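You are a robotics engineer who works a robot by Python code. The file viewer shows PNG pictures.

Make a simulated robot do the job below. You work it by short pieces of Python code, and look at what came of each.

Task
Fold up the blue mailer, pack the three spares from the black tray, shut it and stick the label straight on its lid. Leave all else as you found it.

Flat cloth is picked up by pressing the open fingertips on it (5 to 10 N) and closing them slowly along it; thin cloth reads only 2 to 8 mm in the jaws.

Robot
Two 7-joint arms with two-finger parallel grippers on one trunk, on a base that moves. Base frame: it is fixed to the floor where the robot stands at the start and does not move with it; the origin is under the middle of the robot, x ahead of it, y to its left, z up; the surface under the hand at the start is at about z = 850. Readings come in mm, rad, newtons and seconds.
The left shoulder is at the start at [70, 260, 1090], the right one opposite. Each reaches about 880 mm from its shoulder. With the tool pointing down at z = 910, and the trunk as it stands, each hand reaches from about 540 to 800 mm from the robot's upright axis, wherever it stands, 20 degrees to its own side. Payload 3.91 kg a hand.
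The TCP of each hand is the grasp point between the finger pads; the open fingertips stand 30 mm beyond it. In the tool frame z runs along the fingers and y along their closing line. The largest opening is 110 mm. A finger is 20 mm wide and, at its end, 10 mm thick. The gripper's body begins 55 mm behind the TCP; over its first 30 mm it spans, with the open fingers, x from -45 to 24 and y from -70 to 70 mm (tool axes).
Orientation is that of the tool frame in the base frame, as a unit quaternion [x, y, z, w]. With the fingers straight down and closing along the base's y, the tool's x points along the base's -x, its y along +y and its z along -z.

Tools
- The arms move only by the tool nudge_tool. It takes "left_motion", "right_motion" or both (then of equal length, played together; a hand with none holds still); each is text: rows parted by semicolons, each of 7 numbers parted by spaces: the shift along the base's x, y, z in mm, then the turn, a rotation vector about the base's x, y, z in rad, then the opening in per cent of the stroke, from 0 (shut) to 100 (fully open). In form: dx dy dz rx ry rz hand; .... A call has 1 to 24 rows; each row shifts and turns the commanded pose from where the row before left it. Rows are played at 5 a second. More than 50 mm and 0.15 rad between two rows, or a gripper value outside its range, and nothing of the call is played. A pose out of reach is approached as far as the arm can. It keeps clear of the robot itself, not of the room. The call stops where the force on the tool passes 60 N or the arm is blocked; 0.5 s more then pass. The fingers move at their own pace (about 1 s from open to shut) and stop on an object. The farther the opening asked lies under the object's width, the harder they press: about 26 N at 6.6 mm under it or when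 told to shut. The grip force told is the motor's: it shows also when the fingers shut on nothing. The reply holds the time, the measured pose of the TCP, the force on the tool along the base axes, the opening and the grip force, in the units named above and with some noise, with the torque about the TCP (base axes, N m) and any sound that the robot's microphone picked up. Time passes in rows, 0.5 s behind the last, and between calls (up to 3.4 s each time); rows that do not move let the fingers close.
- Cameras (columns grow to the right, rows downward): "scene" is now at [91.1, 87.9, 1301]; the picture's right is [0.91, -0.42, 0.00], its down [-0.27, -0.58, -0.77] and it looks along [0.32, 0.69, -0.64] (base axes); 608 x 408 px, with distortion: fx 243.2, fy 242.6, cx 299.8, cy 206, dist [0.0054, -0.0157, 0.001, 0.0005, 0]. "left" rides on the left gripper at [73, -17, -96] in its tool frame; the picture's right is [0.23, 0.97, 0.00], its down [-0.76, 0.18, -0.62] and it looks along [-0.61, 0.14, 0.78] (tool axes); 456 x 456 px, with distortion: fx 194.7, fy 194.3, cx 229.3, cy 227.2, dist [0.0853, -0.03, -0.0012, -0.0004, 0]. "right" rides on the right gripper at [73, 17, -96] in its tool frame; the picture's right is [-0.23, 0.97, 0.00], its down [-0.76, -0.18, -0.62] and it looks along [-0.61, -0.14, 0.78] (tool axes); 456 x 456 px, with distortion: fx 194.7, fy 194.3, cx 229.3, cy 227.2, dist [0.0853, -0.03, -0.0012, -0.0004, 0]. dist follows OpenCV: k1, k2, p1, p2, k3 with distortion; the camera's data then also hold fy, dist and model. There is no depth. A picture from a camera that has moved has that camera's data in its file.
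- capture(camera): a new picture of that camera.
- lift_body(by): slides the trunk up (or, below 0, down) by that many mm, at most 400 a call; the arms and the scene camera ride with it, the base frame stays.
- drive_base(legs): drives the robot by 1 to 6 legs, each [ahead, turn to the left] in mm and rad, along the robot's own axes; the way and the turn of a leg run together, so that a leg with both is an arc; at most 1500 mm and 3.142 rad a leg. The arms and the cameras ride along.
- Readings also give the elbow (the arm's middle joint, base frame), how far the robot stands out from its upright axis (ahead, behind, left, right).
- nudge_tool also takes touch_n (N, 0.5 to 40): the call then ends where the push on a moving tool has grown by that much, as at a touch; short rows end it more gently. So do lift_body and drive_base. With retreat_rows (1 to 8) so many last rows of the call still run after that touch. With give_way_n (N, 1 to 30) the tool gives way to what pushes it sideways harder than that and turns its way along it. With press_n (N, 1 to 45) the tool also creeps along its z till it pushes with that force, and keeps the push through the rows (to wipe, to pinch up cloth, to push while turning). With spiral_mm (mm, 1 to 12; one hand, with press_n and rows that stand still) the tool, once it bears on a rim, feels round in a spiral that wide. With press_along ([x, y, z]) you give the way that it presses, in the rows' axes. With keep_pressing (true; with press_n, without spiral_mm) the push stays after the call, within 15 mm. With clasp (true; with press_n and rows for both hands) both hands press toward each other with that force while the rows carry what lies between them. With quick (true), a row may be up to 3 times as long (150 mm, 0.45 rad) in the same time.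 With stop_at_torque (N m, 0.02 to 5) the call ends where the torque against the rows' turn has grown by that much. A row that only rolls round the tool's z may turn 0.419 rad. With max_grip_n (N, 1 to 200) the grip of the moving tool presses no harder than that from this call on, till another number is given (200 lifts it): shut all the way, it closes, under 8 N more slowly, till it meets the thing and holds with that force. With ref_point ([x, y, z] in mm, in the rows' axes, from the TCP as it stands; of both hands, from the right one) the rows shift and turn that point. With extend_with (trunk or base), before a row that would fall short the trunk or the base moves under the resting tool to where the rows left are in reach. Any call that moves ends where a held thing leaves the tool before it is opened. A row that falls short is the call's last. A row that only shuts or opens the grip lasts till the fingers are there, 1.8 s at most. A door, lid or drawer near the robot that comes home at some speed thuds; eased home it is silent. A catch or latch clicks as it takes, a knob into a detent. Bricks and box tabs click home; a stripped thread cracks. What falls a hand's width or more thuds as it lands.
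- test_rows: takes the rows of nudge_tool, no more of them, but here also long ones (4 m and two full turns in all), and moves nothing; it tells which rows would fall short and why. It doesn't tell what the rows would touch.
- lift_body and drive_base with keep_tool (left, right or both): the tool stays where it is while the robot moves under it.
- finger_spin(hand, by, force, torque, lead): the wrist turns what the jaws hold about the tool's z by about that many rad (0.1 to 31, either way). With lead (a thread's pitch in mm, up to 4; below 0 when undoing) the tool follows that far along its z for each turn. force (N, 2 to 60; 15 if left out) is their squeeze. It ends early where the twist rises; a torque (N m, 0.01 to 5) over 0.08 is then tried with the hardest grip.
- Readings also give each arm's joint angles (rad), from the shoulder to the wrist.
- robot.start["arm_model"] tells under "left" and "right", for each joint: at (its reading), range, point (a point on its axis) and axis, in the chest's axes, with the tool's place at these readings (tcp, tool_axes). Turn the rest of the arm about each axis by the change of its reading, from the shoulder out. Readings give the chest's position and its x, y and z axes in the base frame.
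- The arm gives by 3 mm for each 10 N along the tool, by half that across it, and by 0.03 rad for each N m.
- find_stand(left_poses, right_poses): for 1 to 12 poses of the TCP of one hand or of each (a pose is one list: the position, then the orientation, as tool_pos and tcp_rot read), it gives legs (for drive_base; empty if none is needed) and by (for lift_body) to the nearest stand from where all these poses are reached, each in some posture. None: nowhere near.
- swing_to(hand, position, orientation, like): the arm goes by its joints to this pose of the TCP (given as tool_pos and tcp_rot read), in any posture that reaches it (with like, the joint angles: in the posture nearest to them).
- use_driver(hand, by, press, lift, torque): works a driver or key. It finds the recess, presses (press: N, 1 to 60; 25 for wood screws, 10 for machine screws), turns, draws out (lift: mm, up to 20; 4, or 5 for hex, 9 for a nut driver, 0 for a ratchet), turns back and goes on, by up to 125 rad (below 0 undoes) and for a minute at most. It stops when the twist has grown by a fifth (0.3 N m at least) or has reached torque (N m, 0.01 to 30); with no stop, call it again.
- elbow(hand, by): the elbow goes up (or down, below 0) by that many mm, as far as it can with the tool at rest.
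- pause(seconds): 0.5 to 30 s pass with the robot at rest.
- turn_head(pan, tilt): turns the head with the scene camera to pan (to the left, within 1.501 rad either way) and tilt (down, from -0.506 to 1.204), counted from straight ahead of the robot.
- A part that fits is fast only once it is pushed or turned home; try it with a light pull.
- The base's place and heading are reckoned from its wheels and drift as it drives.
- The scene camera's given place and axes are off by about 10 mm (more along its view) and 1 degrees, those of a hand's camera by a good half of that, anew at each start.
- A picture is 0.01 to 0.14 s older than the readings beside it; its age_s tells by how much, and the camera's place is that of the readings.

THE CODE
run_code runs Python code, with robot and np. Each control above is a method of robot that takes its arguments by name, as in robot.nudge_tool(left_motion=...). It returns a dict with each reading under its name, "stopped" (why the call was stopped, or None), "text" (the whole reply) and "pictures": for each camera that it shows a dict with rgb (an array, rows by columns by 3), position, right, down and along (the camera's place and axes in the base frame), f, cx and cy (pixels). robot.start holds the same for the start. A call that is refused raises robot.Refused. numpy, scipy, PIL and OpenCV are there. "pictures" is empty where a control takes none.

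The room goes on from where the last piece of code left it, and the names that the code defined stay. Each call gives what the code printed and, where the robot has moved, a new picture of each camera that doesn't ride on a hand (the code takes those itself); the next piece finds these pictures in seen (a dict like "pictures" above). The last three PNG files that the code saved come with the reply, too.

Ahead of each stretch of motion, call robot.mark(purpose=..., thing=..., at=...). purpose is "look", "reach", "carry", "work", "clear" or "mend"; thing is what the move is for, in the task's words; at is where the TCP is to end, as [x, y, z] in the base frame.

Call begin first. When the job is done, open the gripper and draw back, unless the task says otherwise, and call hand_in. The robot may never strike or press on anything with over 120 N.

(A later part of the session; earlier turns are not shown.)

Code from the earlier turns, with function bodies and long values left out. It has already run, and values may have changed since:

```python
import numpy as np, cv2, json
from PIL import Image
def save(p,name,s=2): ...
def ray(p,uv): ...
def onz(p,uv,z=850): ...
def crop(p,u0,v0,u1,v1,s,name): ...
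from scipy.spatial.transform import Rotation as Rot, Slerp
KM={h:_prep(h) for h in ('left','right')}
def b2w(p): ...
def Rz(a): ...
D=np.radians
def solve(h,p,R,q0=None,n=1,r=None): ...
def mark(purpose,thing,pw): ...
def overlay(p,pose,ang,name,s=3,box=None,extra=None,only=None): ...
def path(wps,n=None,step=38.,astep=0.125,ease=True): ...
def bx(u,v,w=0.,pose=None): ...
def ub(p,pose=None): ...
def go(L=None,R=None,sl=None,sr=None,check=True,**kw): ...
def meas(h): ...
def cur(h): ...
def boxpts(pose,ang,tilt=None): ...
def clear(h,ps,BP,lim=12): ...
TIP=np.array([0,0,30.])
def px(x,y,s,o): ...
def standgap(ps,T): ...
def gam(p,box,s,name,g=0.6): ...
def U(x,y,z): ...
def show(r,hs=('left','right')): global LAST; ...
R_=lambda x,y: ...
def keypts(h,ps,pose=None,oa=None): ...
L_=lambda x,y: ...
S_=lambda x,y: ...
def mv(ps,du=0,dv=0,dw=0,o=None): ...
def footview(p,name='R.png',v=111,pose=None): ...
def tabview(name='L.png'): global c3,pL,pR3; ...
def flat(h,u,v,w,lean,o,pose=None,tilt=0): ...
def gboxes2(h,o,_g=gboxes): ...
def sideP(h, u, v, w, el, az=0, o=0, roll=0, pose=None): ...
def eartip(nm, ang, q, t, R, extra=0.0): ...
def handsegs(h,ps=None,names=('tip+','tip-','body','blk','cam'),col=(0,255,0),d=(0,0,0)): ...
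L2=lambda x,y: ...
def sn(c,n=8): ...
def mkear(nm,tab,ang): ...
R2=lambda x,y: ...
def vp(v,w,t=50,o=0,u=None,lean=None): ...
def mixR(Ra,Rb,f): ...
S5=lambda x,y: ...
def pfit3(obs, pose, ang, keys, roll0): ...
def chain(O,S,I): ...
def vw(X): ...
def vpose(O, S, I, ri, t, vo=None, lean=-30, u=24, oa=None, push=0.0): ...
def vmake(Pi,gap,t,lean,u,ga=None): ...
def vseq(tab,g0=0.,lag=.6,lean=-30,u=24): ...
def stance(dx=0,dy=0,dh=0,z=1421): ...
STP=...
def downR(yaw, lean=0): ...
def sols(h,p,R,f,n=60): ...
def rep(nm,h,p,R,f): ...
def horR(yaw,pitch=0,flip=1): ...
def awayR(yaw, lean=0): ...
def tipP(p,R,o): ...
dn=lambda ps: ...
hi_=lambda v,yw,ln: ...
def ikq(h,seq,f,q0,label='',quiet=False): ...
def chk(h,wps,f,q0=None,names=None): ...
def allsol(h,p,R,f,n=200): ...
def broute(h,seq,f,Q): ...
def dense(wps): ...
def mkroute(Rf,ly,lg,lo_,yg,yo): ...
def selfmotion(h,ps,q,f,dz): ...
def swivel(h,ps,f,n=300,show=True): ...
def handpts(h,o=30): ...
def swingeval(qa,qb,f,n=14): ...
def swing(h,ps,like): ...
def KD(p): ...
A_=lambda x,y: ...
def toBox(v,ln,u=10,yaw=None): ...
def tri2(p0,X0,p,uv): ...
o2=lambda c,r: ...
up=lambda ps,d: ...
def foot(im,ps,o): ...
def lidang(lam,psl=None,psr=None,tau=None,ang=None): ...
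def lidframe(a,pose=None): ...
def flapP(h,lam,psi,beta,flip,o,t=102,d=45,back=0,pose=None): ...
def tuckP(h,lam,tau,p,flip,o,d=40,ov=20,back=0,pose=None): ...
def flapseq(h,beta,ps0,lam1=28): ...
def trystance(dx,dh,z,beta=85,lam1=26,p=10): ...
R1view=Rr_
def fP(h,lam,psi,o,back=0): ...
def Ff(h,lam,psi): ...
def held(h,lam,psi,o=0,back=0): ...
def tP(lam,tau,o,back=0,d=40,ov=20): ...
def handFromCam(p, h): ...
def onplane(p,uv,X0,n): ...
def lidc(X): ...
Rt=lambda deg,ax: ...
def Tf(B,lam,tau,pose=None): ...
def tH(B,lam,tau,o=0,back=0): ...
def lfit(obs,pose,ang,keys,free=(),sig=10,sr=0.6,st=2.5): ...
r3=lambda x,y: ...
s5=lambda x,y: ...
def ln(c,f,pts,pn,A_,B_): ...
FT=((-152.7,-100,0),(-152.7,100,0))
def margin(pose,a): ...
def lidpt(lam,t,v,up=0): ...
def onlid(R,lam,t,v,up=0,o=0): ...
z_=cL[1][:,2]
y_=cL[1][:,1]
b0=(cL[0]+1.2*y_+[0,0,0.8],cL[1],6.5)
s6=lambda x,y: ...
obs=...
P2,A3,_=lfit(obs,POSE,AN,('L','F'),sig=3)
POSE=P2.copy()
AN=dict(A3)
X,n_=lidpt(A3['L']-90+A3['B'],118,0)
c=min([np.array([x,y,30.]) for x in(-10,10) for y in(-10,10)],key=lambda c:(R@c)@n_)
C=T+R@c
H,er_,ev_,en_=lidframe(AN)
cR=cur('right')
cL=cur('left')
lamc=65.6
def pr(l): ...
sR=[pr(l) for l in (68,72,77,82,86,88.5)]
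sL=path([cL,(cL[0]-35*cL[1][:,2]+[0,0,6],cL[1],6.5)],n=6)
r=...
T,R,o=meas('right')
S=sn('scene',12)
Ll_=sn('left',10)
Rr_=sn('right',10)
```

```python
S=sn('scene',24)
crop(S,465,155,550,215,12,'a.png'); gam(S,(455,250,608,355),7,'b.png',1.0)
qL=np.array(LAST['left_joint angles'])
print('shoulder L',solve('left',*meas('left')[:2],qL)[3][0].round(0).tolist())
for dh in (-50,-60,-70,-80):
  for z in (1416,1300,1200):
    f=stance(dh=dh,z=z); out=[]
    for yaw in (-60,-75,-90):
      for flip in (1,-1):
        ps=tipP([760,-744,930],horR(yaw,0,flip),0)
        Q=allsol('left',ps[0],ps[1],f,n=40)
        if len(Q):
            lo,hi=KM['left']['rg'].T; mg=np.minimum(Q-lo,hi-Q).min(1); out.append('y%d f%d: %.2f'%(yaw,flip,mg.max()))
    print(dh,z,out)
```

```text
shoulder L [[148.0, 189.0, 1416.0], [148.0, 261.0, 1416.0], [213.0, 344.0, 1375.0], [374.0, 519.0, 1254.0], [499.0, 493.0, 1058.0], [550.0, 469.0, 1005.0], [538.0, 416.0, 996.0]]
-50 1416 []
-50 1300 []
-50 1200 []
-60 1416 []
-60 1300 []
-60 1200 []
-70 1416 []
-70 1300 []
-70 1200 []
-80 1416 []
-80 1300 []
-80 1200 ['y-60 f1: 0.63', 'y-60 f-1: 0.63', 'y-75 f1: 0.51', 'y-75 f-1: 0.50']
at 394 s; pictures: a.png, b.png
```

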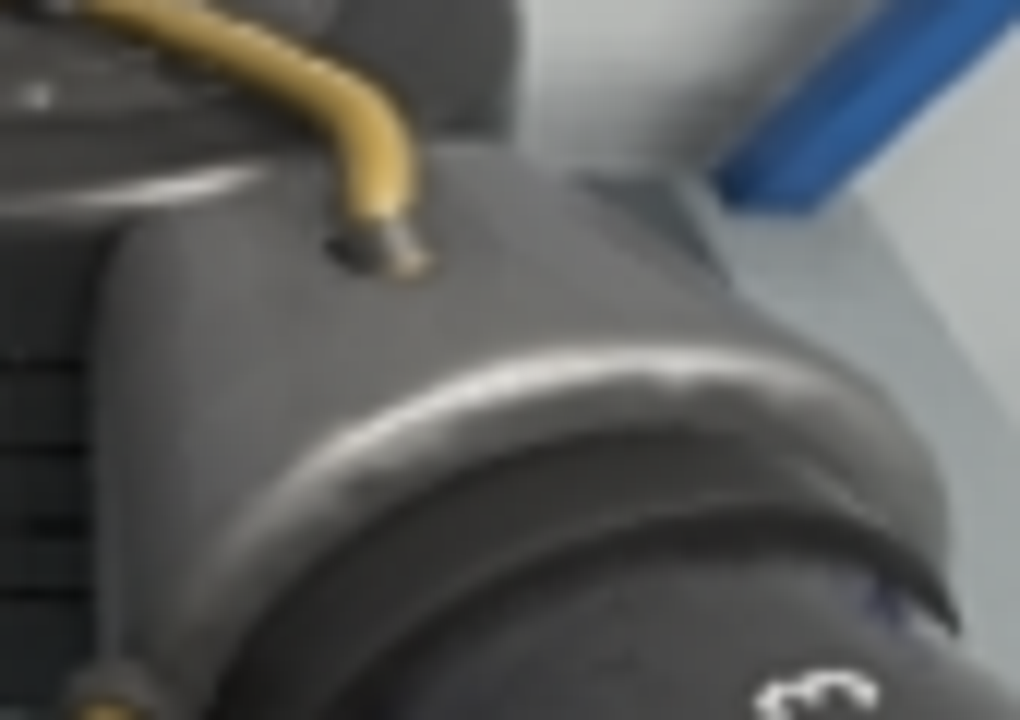

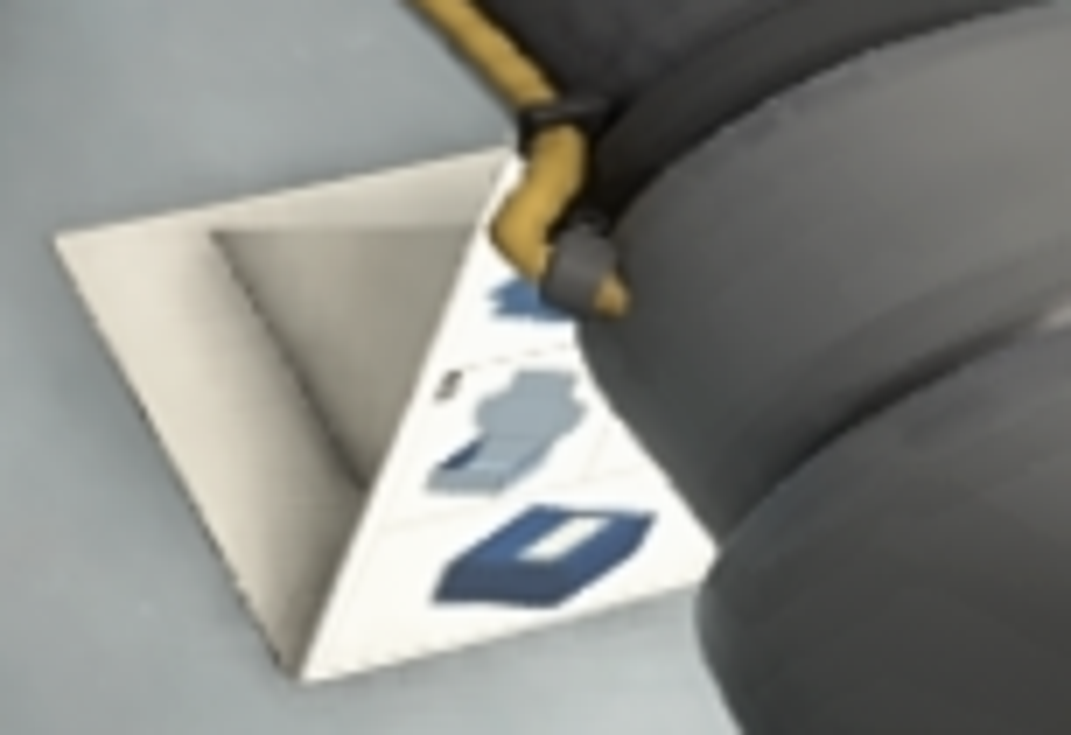

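```python
lo,hi=KM['left']['rg'].T
def best(ps,f,n=60):
    Q=allsol('left',ps[0],ps[1],f,n=n)
    if not len(Q): return None
    Q=Q[Q[:,2]<0] if (Q[:,2]<0).any() else Q
    mg=np.minimum(Q-lo,hi-Q).min(1); q=Q[mg.argmax()]
    return q,mg.max(),solve('left',ps[0],ps[1],q,r=f)[3][0]
for dh in (-85,-95,-105):
  for z in (1250,1200,1150):
    f=stance(dh=dh,z=z)
    for yaw in (-80,-90):
      for flip in (-1,):
        b=best(tipP([756,-736,930],horR(yaw,2,flip),0),f)
        if b: print(dh,z,yaw,flip,b[0].round(2),'mg %.2f'%b[1],'elbow',b[2][3].round(0),'wrist',b[2][4].round(0))
print('place')
for z in (1250,1200,1150):
    f=stance(z=z)
    for flip in (1,-1):
        b=best(tipP(bx(-42,38,97),horR(-100,3,flip),0),f); print(z,flip,b[0].round(2),'mg %.2f'%b[1],b[2][3].round(0))
print(STP.min(0),STP.max(0))
Image.fromarray(robot.start['pictures']['scene']['rgb']).resize((1216,816),Image.BICUBIC).save('a.png')
```

```text
-85 1250 -80 -1 [ 0.78  0.61 -0.42  0.52 -0.04  0.35  2.28] mg 0.48 elbow [ 576. -265. 1045.] wrist [ 688. -452.  961.]
-85 1200 -80 -1 [ 0.71  0.67 -0.27  0.78 -0.14  0.16  2.23] mg 0.75 elbow [ 593. -240.  990.] wrist [ 697. -446.  950.]
-85 1200 -90 -1 [ 0.87  0.73 -0.59  0.53 -0.17  0.47  2.4 ] mg 0.49 elbow [ 607. -261. 1031.] wrist [ 730. -448.  964.]
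-85 1150 -80 -1 [ 0.7   0.7  -0.18  0.93 -0.22  0.01  2.22] mg 0.78 elbow [ 604. -232.  945.] wrist [ 704. -443.  941.]
-85 1150 -90 -1 [ 0.83  0.77 -0.37  0.73 -0.34  0.29  2.29] mg 0.69 elbow [ 622. -243.  983.] wrist [ 741. -443.  957.]
-95 1250 -80 -1 [ 0.45  0.85 -0.34  0.81  0.13  0.24  2.52] mg 0.48 elbow [ 602. -247. 1032.] wrist [ 690. -448.  951.]
-95 1250 -90 -1 [ 0.57  0.86 -0.31  0.57 -0.12  0.54  2.39] mg 0.54 elbow [ 601. -272. 1052.] wrist [ 727. -451.  967.]
-95 1200 -80 -1 [ 1.07  1.11 -1.94  0.89  0.71 -0.19 -2.84] mg 0.17 elbow [ 646. -279. 1096.] wrist [ 718. -442.  945.]
-95 1200 -90 -1 [ 0.48  0.91 -0.12  0.81 -0.25  0.36  2.34] mg 0.66 elbow [ 620. -247. 1005.] wrist [ 737. -445.  960.]
-95 1150 -80 -1 [ 0.41  1.05 -0.36  1.13  0.09 -0.01  2.67] mg 0.34 elbow [ 648. -219.  979.] wrist [ 705. -443.  940.]
-95 1150 -90 -1 [ 0.45  0.96 -0.05  0.96 -0.3   0.25  2.4 ] mg 0.60 elbow [ 634. -234.  967.] wrist [ 742. -442.  953.]
-105 1250 -80 -1 [ 0.04  0.97 -0.02  0.94  0.2   0.22  2.63] mg 0.38 elbow [ 608. -247. 1036.] wrist [ 690. -448.  949.]
-105 1250 -90 -1 [ 0.52  1.   -1.38  0.23  0.91  0.32 -2.6 ] mg 0.20 elbow [ 578. -322. 1052.] wrist [ 735. -442.  928.]
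-105 1200 -80 -1 [ 1.    1.32 -2.09  0.97  0.87 -0.31 -2.71] mg 0.29 elbow [ 642. -310. 1123.] wrist [ 726. -443.  950.]
-105 1200 -90 -1 [ 0.75  1.27 -1.83  0.7   0.94  0.   -2.61] mg 0.39 elbow [ 634. -307. 1091.] wrist [ 756. -439.  940.]
-105 1150 -80 -1 [ 0.94  1.45 -1.78  1.15  0.72 -0.23 -2.89] mg 0.12 elbow [ 663. -278. 1101.] wrist [ 722. -442.  945.]
-105 1150 -90 -1 [ 1.13  1.39 -2.16  0.92  0.89 -0.04 -2.67] mg 0.34 elbow [ 653. -297. 1095.] wrist [ 759. -439.  942.]
place
1250 1 [ 0.75  0.88 -1.14  1.69 -0.62  0.85 -0.94] mg 0.83 [ 336.  534. 1066.]
1250 -1 [ 0.72  0.87 -1.09  1.68 -0.67  0.84  2.18] mg 0.80 [ 334.  532. 1060.]
1200 1 [ 0.77  0.92 -1.07  1.8  -0.61  0.81 -0.8 ] mg 0.71 [ 332.  547. 1032.]
1200 -1 [ 0.76  0.92 -1.05  1.8  -0.62  0.81  2.33] mg 0.67 [ 332.  546. 1030.]
1150 1 [ 0.75  0.93 -0.9   1.9  -0.68  0.77 -0.69] mg 0.62 [329. 551. 985.]
1150 -1 [ 0.69  0.89 -0.77  1.89 -0.79  0.76  2.42] mg 0.59 [326. 542. 969.]
[ 305. -876.  850.] [ 542. -485. 1085.]
at 394 s; pictures: a.png
```

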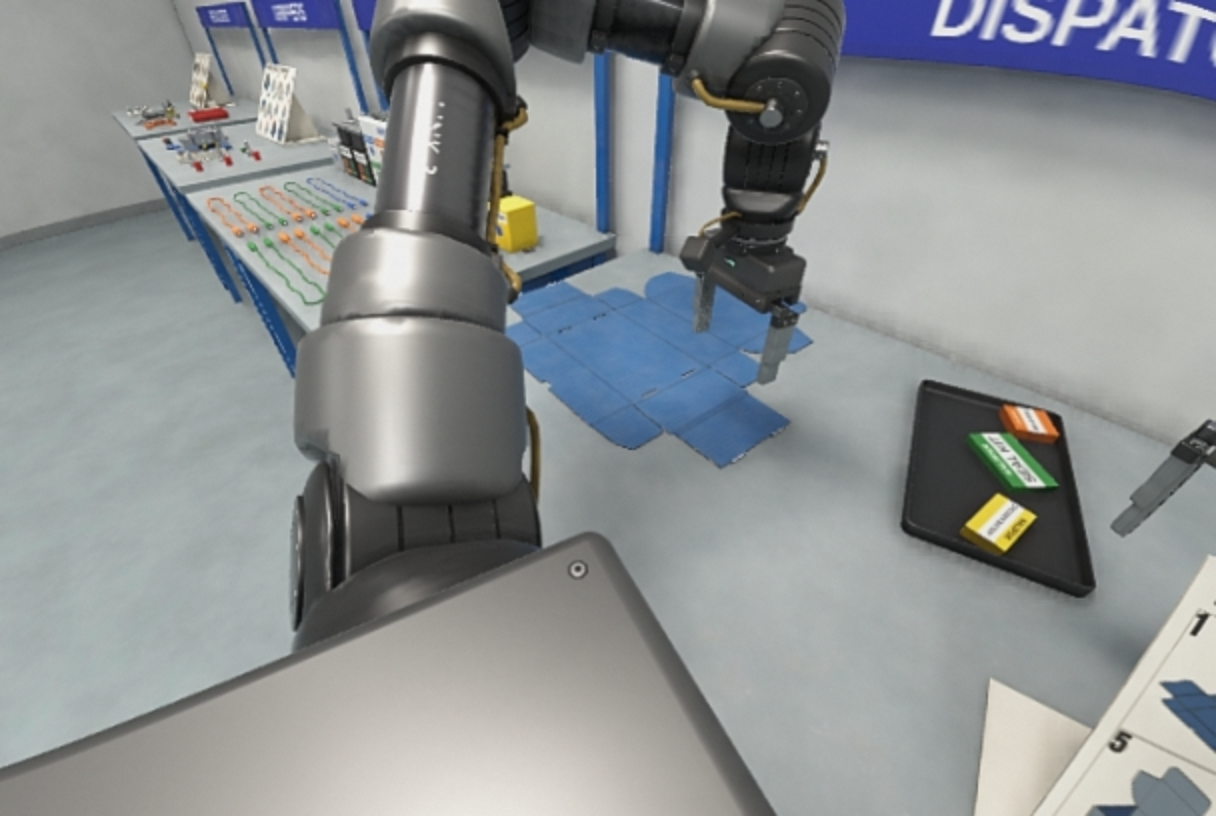

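```python
for uv in ((130,209),(150,209),(163,199),(90,207),(50,207)): print(onz(S,uv,850)[0].round(0))
DH=-85; ZT=1200; ax=np.array([83.,1,0])
def rotW(ps,deg): Q=Rz(D(deg)); return (ax+Q@(ps[0]-ax),Q@ps[1],ps[2])
cL=cur('left'); cR=cur('right')
for tipF,yawF in (((705,-455,1010),-85),((690,-450,1010),-100),((670,-430,1010),-110)):
    print(tipF,yawF)
    trF=tipP(tipF,horR(yawF,4,1),25); tr0=rotW(trF,-DH); print(' start-stance tip',(tr0[0]+tr0[1]@TIP).round(0))
    sL=path([cL,tr0],step=40,astep=0.135); print(' rows',len(sL))
    q,E=ikq('left',sL,LAST,LAST['left_joint angles'],'travel')
    for z in np.linspace(1416,ZT,8): q=solve('left',tr0[0],tr0[1],q,r=stance(z=z))[0][0]
    q,E=ikq('left',[tr0],stance(z=ZT),q,'low')
    fF=stance(dh=DH,z=ZT)
    pre=tipP([755,-665,932],horR(-88,3,1),25); g=tipP([756,-735,930],horR(-88,3,1),25)
    q=chk('left',[trF,pre,g,up(g,30)],fF,q,['pre','grip','lift'])
    pts=solve('left',g[0],g[1],q,r=fF)[3][0]; print(' links',pts.round(0).tolist(),'stand',round(standgap(pts,g[0])))
rt=up(cR,78); q=solve('right',rt[0],rt[1],np.array(LAST['right_joint angles']))[0][0]
for z in np.linspace(1416,ZT,8): q=solve('right',rt[0],rt[1],q,r=stance(z=z))[0][0]
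for dh in (0,-15,-25,-35,-50,-85):
    p=rotW(rt,dh); ikq('right',[p],stance(dh=dh,z=ZT),q,'R %d'%dh)
```

```text
[708. 663. 850.]
[710. 587. 850.]
[758. 554. 850.]
[713. 822. 850.]
[710. 983. 850.]
(705, -455, 1010) -85
 start-stance tip [ 591.  581. 1010.]
 rows 21
  travel   q [-0.31  0.75  0.05  1.47  0.12  0.27 -0.79] err 0.0 margin 0.56(j3) dq 0.17  elbow [  92.  521. 1145.]
  low      q [-0.65  1.04  0.5   2.    0.01 -0.15 -0.46] err 0.0 margin 0.50(j1) dq 0.00  elbow [  62.  595. 1042.]
  pre      q [ 0.48  0.87 -0.31  1.07 -0.15  0.21 -0.69] err 0.0 margin 0.61(j4) dq 0.19  elbow [ 643. -157.  992.]
  grip     q [ 0.82  0.73 -0.47  0.62 -0.22  0.36 -0.81] err 0.0 margin 0.59(j4) dq 0.26  elbow [ 609. -251. 1022.]
  lift     q [ 0.8   0.77 -0.44  0.75 -0.24  0.27 -0.78] err 0.0 margin 0.71(j4) dq 0.13  elbow [ 620. -239. 1026.]
 links [[275.0, -47.0, 1200.0], [348.0, -41.0, 1200.0], [428.0, -96.0, 1142.0], [609.0, -251.0, 1022.0], [727.0, -445.0, 965.0], [748.0, -515.0, 942.0], [750.0, -570.0, 939.0]] stand 243
(690, -450, 1010) -100
 start-stance tip [ 585.  566. 1010.]
 rows 19
  travel   q [-0.28  0.86 -0.01  1.34 -0.01  0.56 -0.76] err 0.0 margin 0.55(j3) dq 0.16  elbow [ 109.  549. 1172.]
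  low      q [-0.73  1.11  0.57  1.87 -0.07  0.21 -0.41] err 0.0 margin 0.43(j1) dq 0.00  elbow [  66.  608. 1069.]
  pre      q [ 0.49  0.88 -0.34  1.07 -0.12  0.21 -0.67] err 0.0 margin 0.59(j1) dq 0.22  elbow [ 645. -157.  995.]
  grip     q [ 0.82  0.73 -0.49  0.62 -0.2   0.37 -0.79] err 0.0 margin 0.59(j4) dq 0.26  elbow [ 609. -250. 1022.]
  lift     q [ 0.81  0.78 -0.47  0.75 -0.22  0.28 -0.76] err 0.0 margin 0.71(j4) dq 0.12  elbow [ 622. -238. 1027.]
 links [[275.0, -47.0, 1200.0], [348.0, -41.0, 1200.0], [429.0, -96.0, 1143.0], [609.0, -250.0, 1022.0], [726.0, -445.0, 965.0], [748.0, -515.0, 942.0], [750.0, -570.0, 939.0]] stand 243
(670, -430, 1010) -110
 start-stance tip [ 564.  548. 1010.]
 rows 18
  travel   q [-0.29  0.93 -0.07  1.3  -0.05  0.74 -0.76] err 0.0 margin 0.55(j3) dq 0.15  elbow [ 112.  564. 1190.]
  low      q [-0.84  1.15  0.63  1.83 -0.07  0.44 -0.4 ] err 0.0 margin 0.31(j1) dq 0.00  elbow [  62.  614. 1090.]
  pre      q [ 0.49  0.9  -0.38  1.07 -0.1   0.21 -0.64] err 0.0 margin 0.48(j1) dq 0.26  elbow [ 648. -156.  998.]
  grip     q [ 0.83  0.74 -0.53  0.63 -0.17  0.37 -0.76] err 0.0 margin 0.59(j4) dq 0.26  elbow [ 610. -250. 1023.]
  lift     q [ 0.81  0.78 -0.5   0.75 -0.2   0.28 -0.73] err 0.0 margin 0.72(j4) dq 0.12  elbow [ 623. -238. 1028.]
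 links [[275.0, -47.0, 1200.0], [348.0, -41.0, 1200.0], [429.0, -95.0, 1143.0], [610.0, -250.0, 1023.0], [726.0, -445.0, 965.0], [748.0, -515.0, 942.0], [750.0, -570.0, 939.0]] stand 243
  R 0      q [ 1.83  0.16 -1.59  2.12 -1.14 -0.1  -0.76] err 0.0 margin 0.33(j5) dq 0.00 stand 285 elbow [ 514. -290. 1297.]
  R -15    q [ 1.83  0.16 -1.59  2.12 -1.14 -0.1  -0.76] err 0.0 margin 0.33(j5) dq 0.00 stand 239 elbow [ 424. -392. 1297.]
  R -25    q [ 1.83  0.16 -1.59  2.12 -1.14 -0.1  -0.76] err 0.0 margin 0.33(j5) dq 0.00 stand 238 elbow [ 351. -445. 1297.]
  R -35    q [ 1.83  0.16 -1.59  2.12 -1.14 -0.1  -0.76] err 0.0 margin 0.33(j5) dq 0.00 stand 268 elbow [ 270. -485. 1297.]
  R -50    q [ 1.83  0.16 -1.59  2.12 -1.14 -0.1  -0.76] err 0.0 margin 0.33(j5) dq 0.00 stand 220 elbow [ 138. -516. 1297.]
  R -85    q [ 1.83  0.16 -1.59  2.12 -1.14 -0.1  -0.76] err 0.0 margin 0.33(j5) dq 0.00 stand 245 elbow [-169. -454. 1297.]
at 394 s; pictures: none, as the robot has not moved
```

```python
trF=tipP((660,-420,1010),horR(-115,4,1),25); tr0=rotW(trF,-DH)
sL=path([cL,tr0],step=40,astep=0.135)
sR=path([cR,rt],n=6); sR+=[sR[-1]]*(len(sL)-6)
BP=boxpts(POSE,lidang(91,88,88,88))
print(len(sL),[clear('left',b,BP,lim=30) for b in sL[:6]])
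mark('reach','label',tr0[0])
r=go(L=sL,R=sR)
S=sn('scene',16); Rr_=sn('right',10)
gam(S,(190,190,350,300),6,'a.png',0.7); save(Rr_,'c.png',2)
```

```text
18 ['table 84(blk) ', 'table 83(blk) ', 'table 82(blk) ', 'table 82(body) ', 'table 75(wrist) ', 'table 70(wrist) ']
t 398.1 stopped: None chest z 1416.3
  L [ 527.   553.3 1012.9] z [ 0.863 -0.5   -0.074] y [ 0.066 -0.034  0.997] F [-0.7  0.2 -0.5] M [0.03 0.01 0.01] op 27.1 0.0 q [-0.28  0.98 -0.14  1.28 -0.04  0.83 -0.74]
  R [ 496.6   43.9 1036.1] z [ 0.166  0.41  -0.897] y [ 0.927 -0.376 -0.001] F [-0.7  0.5  0. ] M [-0.   -0.03 -0.02] op 0.0 0.1 q [ 1.38  0.15 -1.87  1.92 -0.89 -0.51 -1.17]
at 398 s; pictures: scene, a.png, c.png
```

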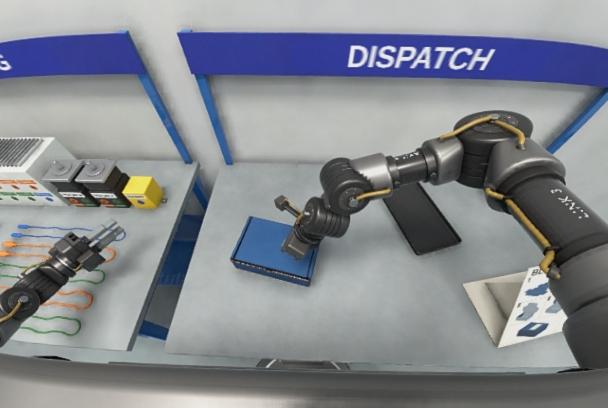

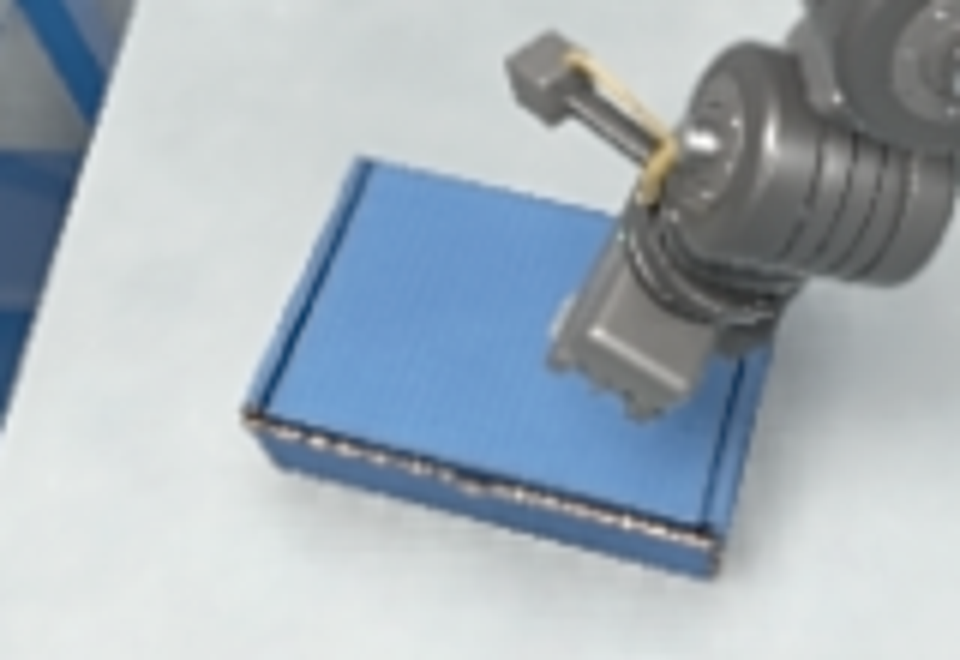

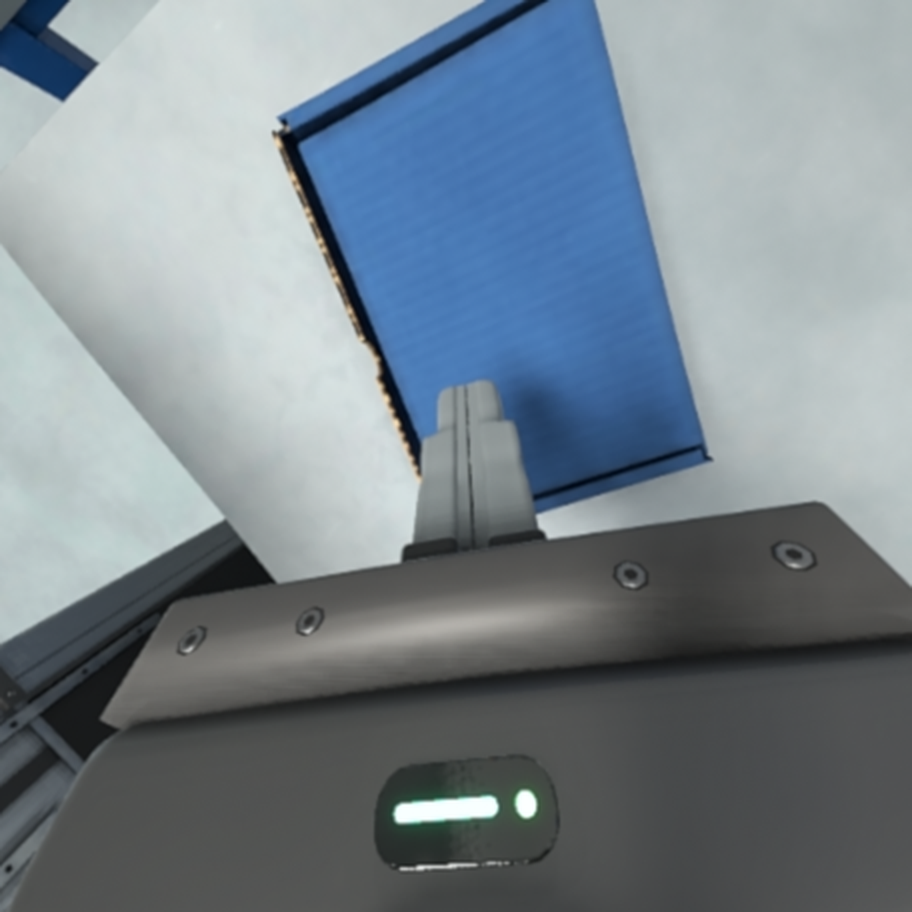

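```python
print([k for k in robot.start.keys()])
Ll_=sn('left',8); gam(Ll_,(0,0,456,456),2,'b.png',0.7)
# draw circles about the upright axis at table height
def circ(r,z,col): 
    a=np.linspace(0,2*np.pi,49); Q=np.c_[83+r*np.cos(a),1+r*np.sin(a),np.full(49,z)]; return [(Q[i],Q[i+1],col) for i in range(48)]
ex=circ(165,850,(255,0,0))+circ(120,850,(255,255,0))+[(np.array([248,-400,850.]),np.array([248,378,850.]),(0,255,0)),(np.array([83,1,300.]),np.array([83,1,1100.]),(0,255,255))]
q=dict(Rr_); q['rgb']=(255*(Rr_['rgb']/255)**0.55).astype(np.uint8)
overlay(q,None,None,'a.png',s=4,extra=ex,box=(0,200,230,456))
q=dict(R1view); q['rgb']=(255*(R1view['rgb']/255)**0.55).astype(np.uint8)
overlay(q,None,None,'c.png',s=4,extra=ex,box=(0,200,230,456))
```

```text
['stopped', 'text', 'time_s', 'left_tool_pos', 'left_tcp_rot', 'left_contact_force', 'left_moment', 'left_opening', 'left_finger_force', 'left_joint angles', 'left_elbow', 'right_tool_pos', 'right_tcp_rot', 'right_contact_force', 'right_moment', 'right_opening', 'right_finger_force', 'right_joint angles', 'right_elbow', 'trunk travel left (down, up)', 'robot x, y, heading', 'stands out', 'chest position', 'chest axes', 'head pan, tilt', 'pictures', 'arm_model']
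at 398 s; pictures: b.png, a.png, c.png
```

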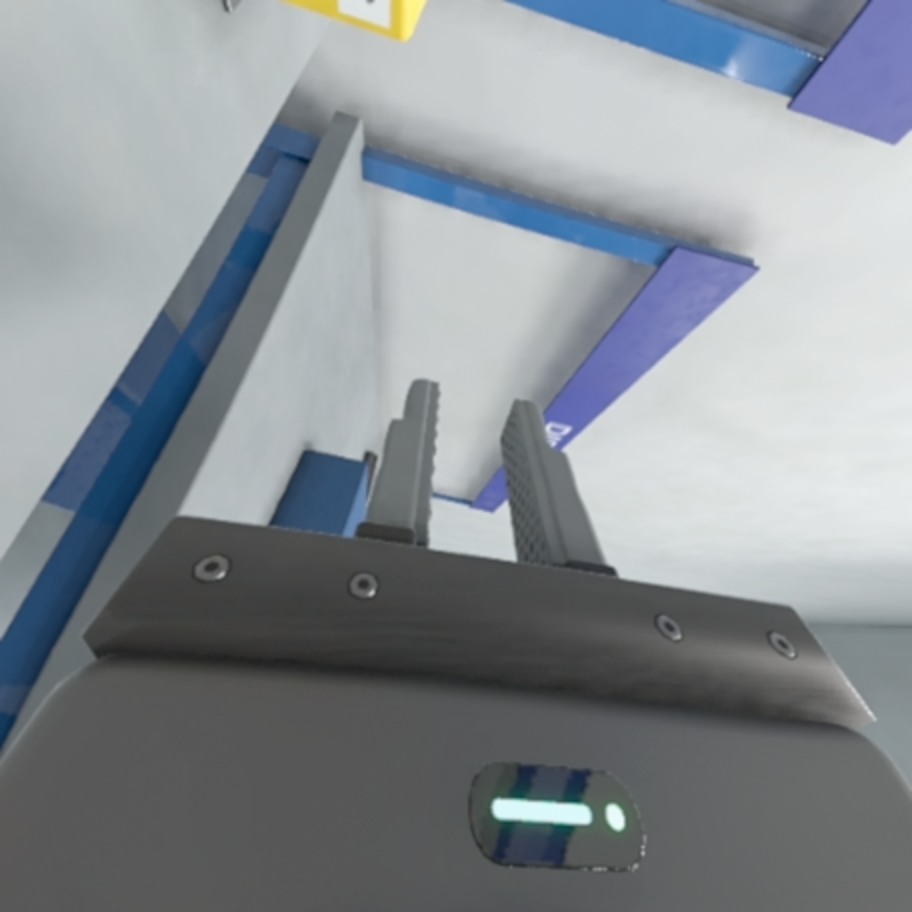

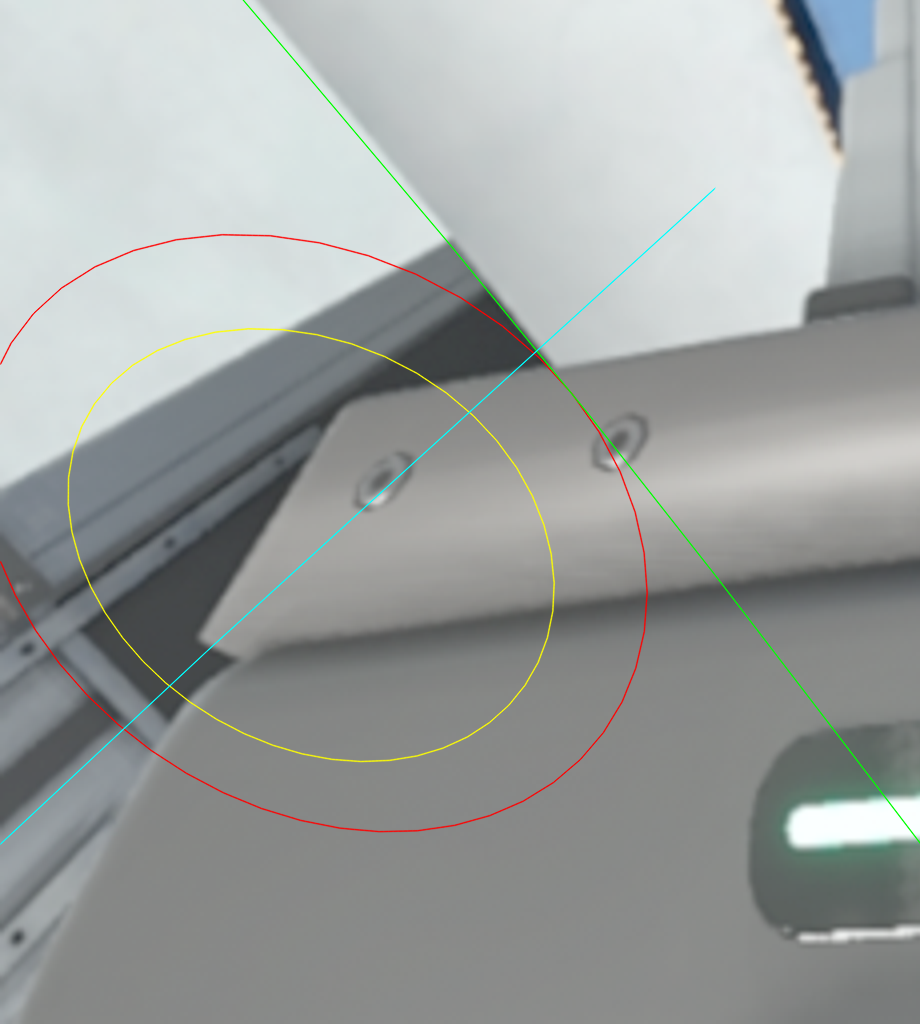

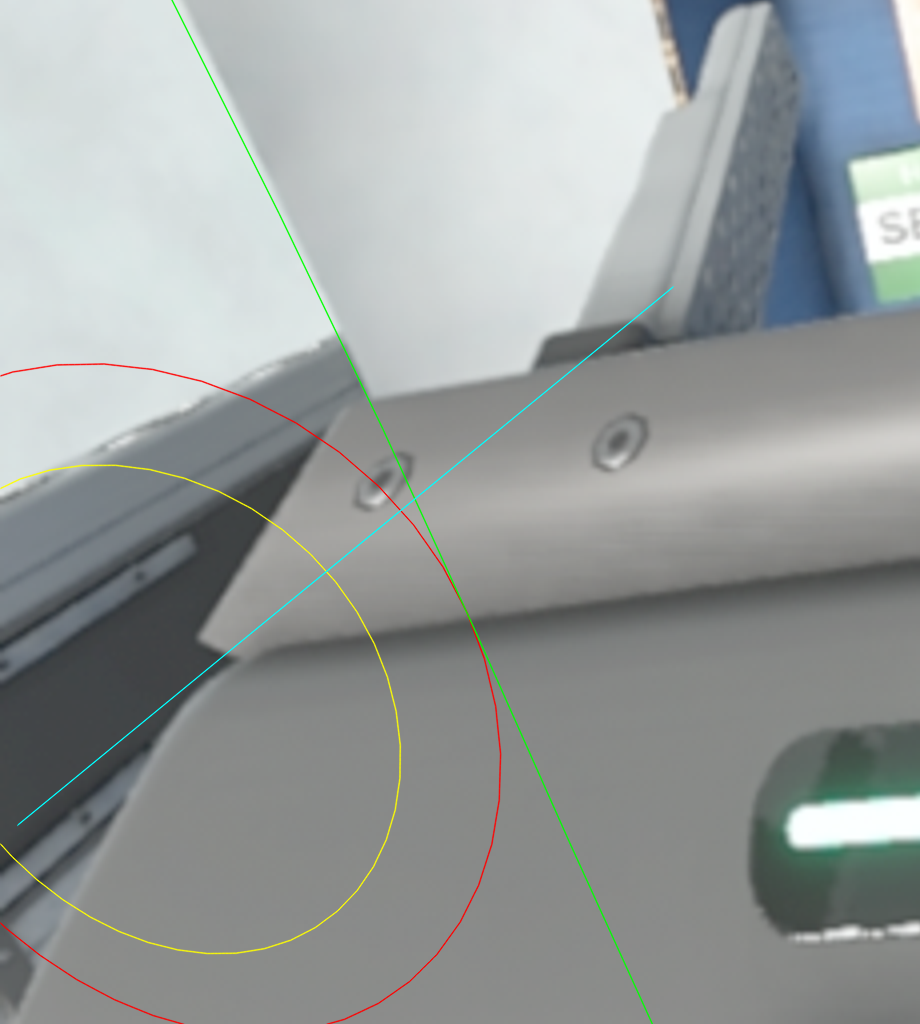

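```python
c4=lambda x,y:px(x,y,4,(0,200))
def vplane(p,pts):
    d=np.array([ray(p,c4(*q))[0][:2] for q in pts]); d/=np.linalg.norm(d,axis=1)[:,None]; return p['position'][:2],d.mean(0),np.degrees(np.arctan2(d[:,1],d[:,0]))
for nm,a,b in (('outer',[(0,490),(200,375),(450,240)],[(0,497),(200,400),(335,335)]),('channel edge',[(330,402),(490,290)],[(0,640),(200,520),(300,455)]),('rail',[(170,543),(280,463)],[(140,576),(5,665)])):
    o1,d1,b1=vplane(Rr_,a); o2,d2,b2=vplane(R1view,b)
    t=np.linalg.solve(np.c_[d1,-d2],o2-o1); X=o1+t[0]*d1; print(nm,X.round(0),'rel',(X-[83,1]).round(0),'r',np.linalg.norm(X-[83,1]).round(0),b1.round(1),b2.round(1),o1.round(0),o2.round(0))
```

```text
outer [-32. 110.] rel [-115.  109.] r 158.0 [175.5 175.4 175.6] [-176.  -176.1 -176.1] [516.  67.] [547. 150.]
channel edge [24. 54.] rel [-59.  53.] r 79.0 [-178.5 -178.5] [-169.7 -169.5 -169.6] [516.  67.] [547. 150.]
rail [13. 42.] rel [-70.  41.] r 81.0 [-177.2 -177.2] [-168.6 -168.6] [516.  67.] [547. 150.]
at 398 s; pictures: none, as the robot has not moved
```

```python
mark('reach','label',tr0[0])
r=robot.lift_body(by=-216,keep_tool='both'); show(r)
for h in('left','right'): print(h,b2w(r[h+'_elbow']).round(0))
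q=np.array(r['right_joint angles']); rt=meas('right')
for dh in (0,-15,-25,-35,-50,-85): ikq('right',[rotW(rt,dh)],stance(dh=dh,z=r['chest position'][2]),q,'R %d'%dh)
```

```text
t 401.9 stopped: None chest z 1201.9
  L [ 527.2  553.2 1012.7] z [ 0.862 -0.502 -0.071] y [ 0.063 -0.032  0.997] F [ 0.2 -0.3  0.5] M [-0.01 -0.01 -0.01] op 27.1 0.0 q [-0.85  1.15  0.65  1.81 -0.12  0.54 -0.42]
  R [ 496.    44.1 1037.6] z [ 0.166  0.41  -0.897] y [ 0.927 -0.376 -0.001] F [ 0.2  0.3 -0.5] M [ 0.01 -0.01 -0.02] op 0.0 0.1 q [ 1.83  0.16 -1.6   2.12 -1.13 -0.1  -0.76]
left [  61.  614. 1096.]
right [ 518. -288. 1303.]
  R 0      q [ 1.84  0.16 -1.6   2.12 -1.13 -0.1  -0.76] err 0.0 margin 0.34(j5) dq 0.00 stand 288 elbow [ 516. -289. 1301.]
  R -15    q [ 1.84  0.16 -1.6   2.12 -1.13 -0.1  -0.76] err 0.0 margin 0.34(j5) dq 0.00 stand 243 elbow [ 426. -391. 1301.]
  R -25    q [ 1.84  0.16 -1.6   2.12 -1.13 -0.1  -0.76] err 0.0 margin 0.34(j5) dq 0.00 stand 241 elbow [ 353. -445. 1301.]
  R -35    q [ 1.84  0.16 -1.6   2.12 -1.13 -0.1  -0.76] err 0.0 margin 0.34(j5) dq 0.00 stand 270 elbow [ 271. -485. 1301.]
  R -50    q [ 1.84  0.16 -1.6   2.12 -1.13 -0.1  -0.76] err 0.0 margin 0.34(j5) dq 0.00 stand 219 elbow [ 139. -517. 1301.]
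  R -85    q [ 1.84  0.16 -1.6   2.12 -1.13 -0.1  -0.76] err 0.0 margin 0.34(j5) dq 0.00 stand 245 elbow [-168. -455. 1301.]
at 402 s; pictures: scene
```

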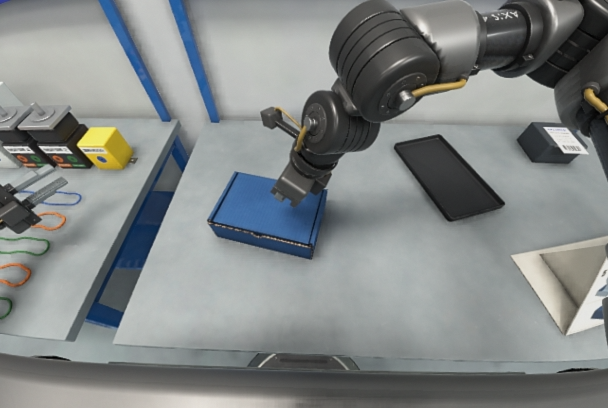

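```python
Sa=sn('scene',20); crop(Sa,510,110,600,175,11,'b.png')
mark('reach','label',trF[0])
r=robot.drive_base(legs=[[0,D(DH)]]); show(r); print(r['robot x, y, heading'],b2w(r['chest position']))
Sb=sn('scene',16); Ll_=sn('left',10); save(Sb,'a.png',2); save(Ll_,'c.png',2)
```

```text
t 405.9 stopped: None chest z 1203.1
  L [ 671.8 -396.8 1012.7] z [-0.423 -0.903 -0.072] y [-0.028 -0.066  0.997] F [-0.1 -0.5  0. ] M [ 0.03  0.05 -0.02] op 27.1 0.0 q [-0.85  1.15  0.65  1.8  -0.12  0.55 -0.42]
  R [ 159.7 -409.5 1037.3] z [ 0.423 -0.128 -0.897] y [-0.293 -0.956 -0.001] F [0.3 0.1 0.6] M [-0.01 -0.01  0.  ] op 0.0 0.0 q [ 1.83  0.16 -1.6   2.13 -1.13 -0.1  -0.76]
[-54.0, 447.0, -1.155] [  79.375    0.295 1203.1  ]
at 406 s; pictures: scene, b.png, a.png, c.png
```

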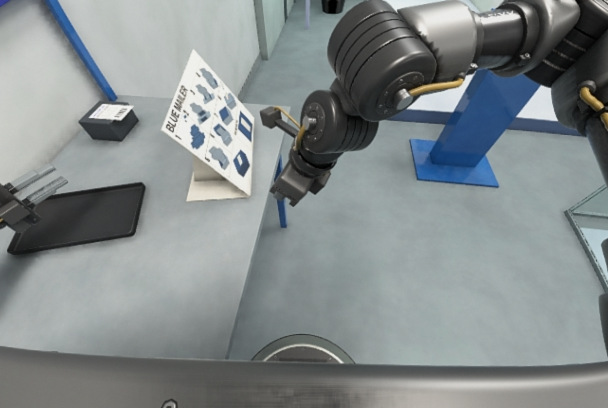

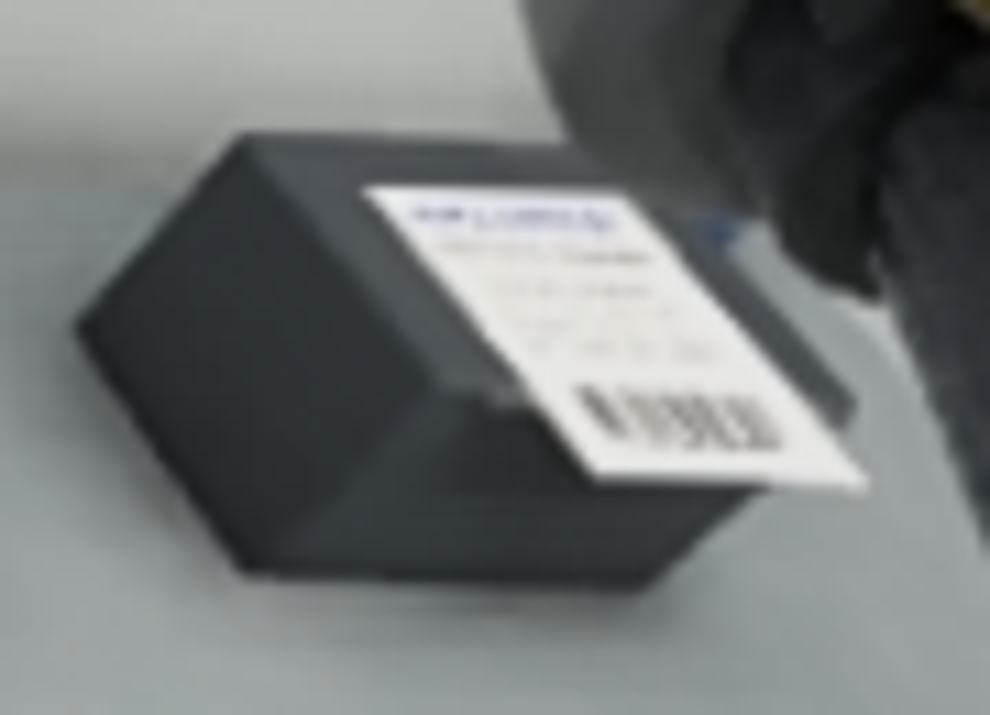

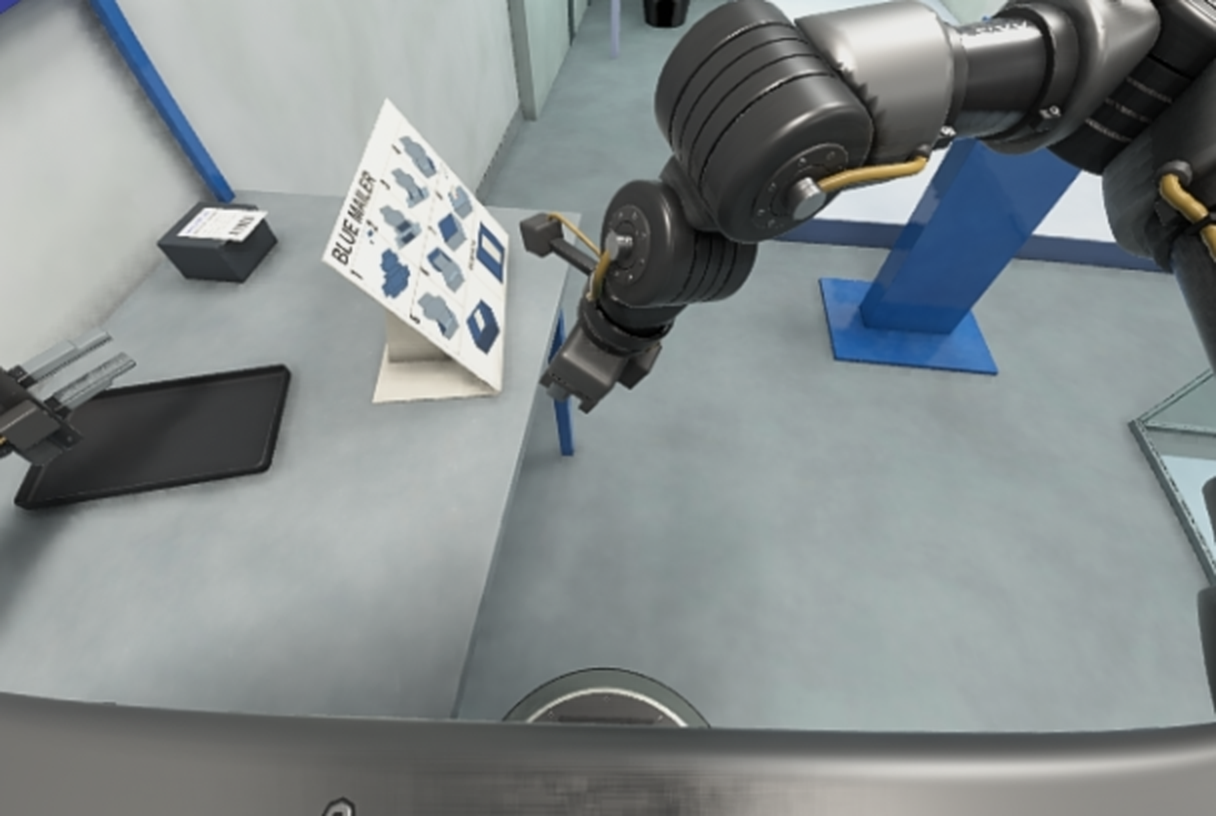

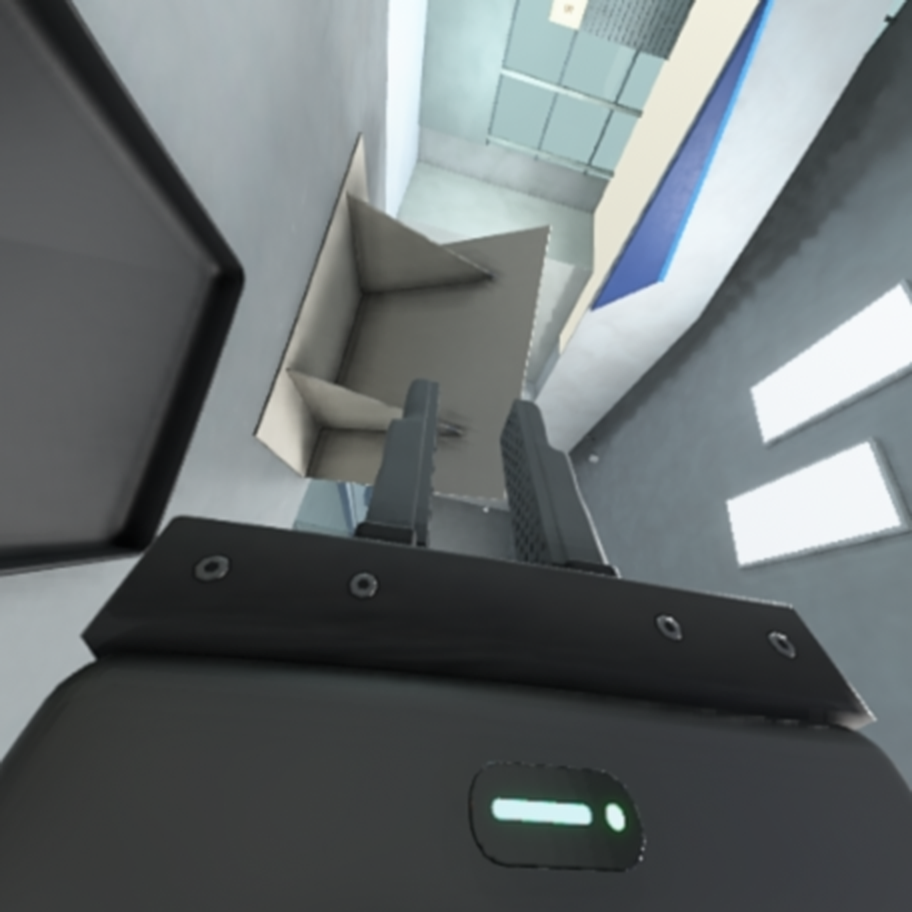

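```python
Sb=sn('scene',30)
src=np.float32([[322,259],[387,98],[509,238],[501,393]])/2-0.25
Hm=cv2.getPerspectiveTransform(src,np.float32([[0,0],[1100,0],[1100,830],[0,830]]))
im=cv2.warpPerspective(Sb['rgb'],Hm,(1100,830),flags=cv2.INTER_CUBIC); Image.fromarray(im).save('a.png')
crop(Sb,70,92,150,148,12,'b.png')
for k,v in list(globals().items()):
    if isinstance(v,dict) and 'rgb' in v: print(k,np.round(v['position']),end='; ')
import os; print([f for f in os.listdir('.') if f.endswith('.png')])
```

```text
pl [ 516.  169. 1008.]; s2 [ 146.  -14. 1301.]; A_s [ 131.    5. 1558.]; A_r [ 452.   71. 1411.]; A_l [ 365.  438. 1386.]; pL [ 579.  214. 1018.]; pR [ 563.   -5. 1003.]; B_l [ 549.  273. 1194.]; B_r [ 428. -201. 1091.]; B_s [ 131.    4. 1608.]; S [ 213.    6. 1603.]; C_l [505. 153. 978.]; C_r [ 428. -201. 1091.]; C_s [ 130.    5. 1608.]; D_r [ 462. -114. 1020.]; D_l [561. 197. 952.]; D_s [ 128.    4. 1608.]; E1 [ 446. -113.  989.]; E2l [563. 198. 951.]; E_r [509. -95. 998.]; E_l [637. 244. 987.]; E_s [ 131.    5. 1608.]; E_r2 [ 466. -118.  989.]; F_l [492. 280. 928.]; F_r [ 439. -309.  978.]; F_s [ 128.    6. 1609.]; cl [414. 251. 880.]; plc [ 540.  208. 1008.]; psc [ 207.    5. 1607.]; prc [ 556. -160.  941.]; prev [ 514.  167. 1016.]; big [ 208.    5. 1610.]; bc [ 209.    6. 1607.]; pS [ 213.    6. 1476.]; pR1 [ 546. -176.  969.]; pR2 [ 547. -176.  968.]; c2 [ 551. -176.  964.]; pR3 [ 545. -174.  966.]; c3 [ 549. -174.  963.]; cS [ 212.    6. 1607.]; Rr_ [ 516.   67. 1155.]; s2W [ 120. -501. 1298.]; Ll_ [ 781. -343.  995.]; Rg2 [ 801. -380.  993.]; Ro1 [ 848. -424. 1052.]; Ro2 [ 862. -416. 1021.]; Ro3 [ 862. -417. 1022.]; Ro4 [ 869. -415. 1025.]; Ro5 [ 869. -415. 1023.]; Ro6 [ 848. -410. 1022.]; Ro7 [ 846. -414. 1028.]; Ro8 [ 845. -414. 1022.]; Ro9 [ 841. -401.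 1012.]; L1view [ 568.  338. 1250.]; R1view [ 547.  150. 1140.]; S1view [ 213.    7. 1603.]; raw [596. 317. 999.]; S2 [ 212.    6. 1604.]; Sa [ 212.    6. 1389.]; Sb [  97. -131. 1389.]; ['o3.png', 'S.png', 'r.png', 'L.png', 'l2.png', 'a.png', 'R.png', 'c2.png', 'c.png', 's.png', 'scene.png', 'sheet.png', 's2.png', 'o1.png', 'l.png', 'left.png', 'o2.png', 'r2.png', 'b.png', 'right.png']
at 406 s; pictures: a.png, b.png
```

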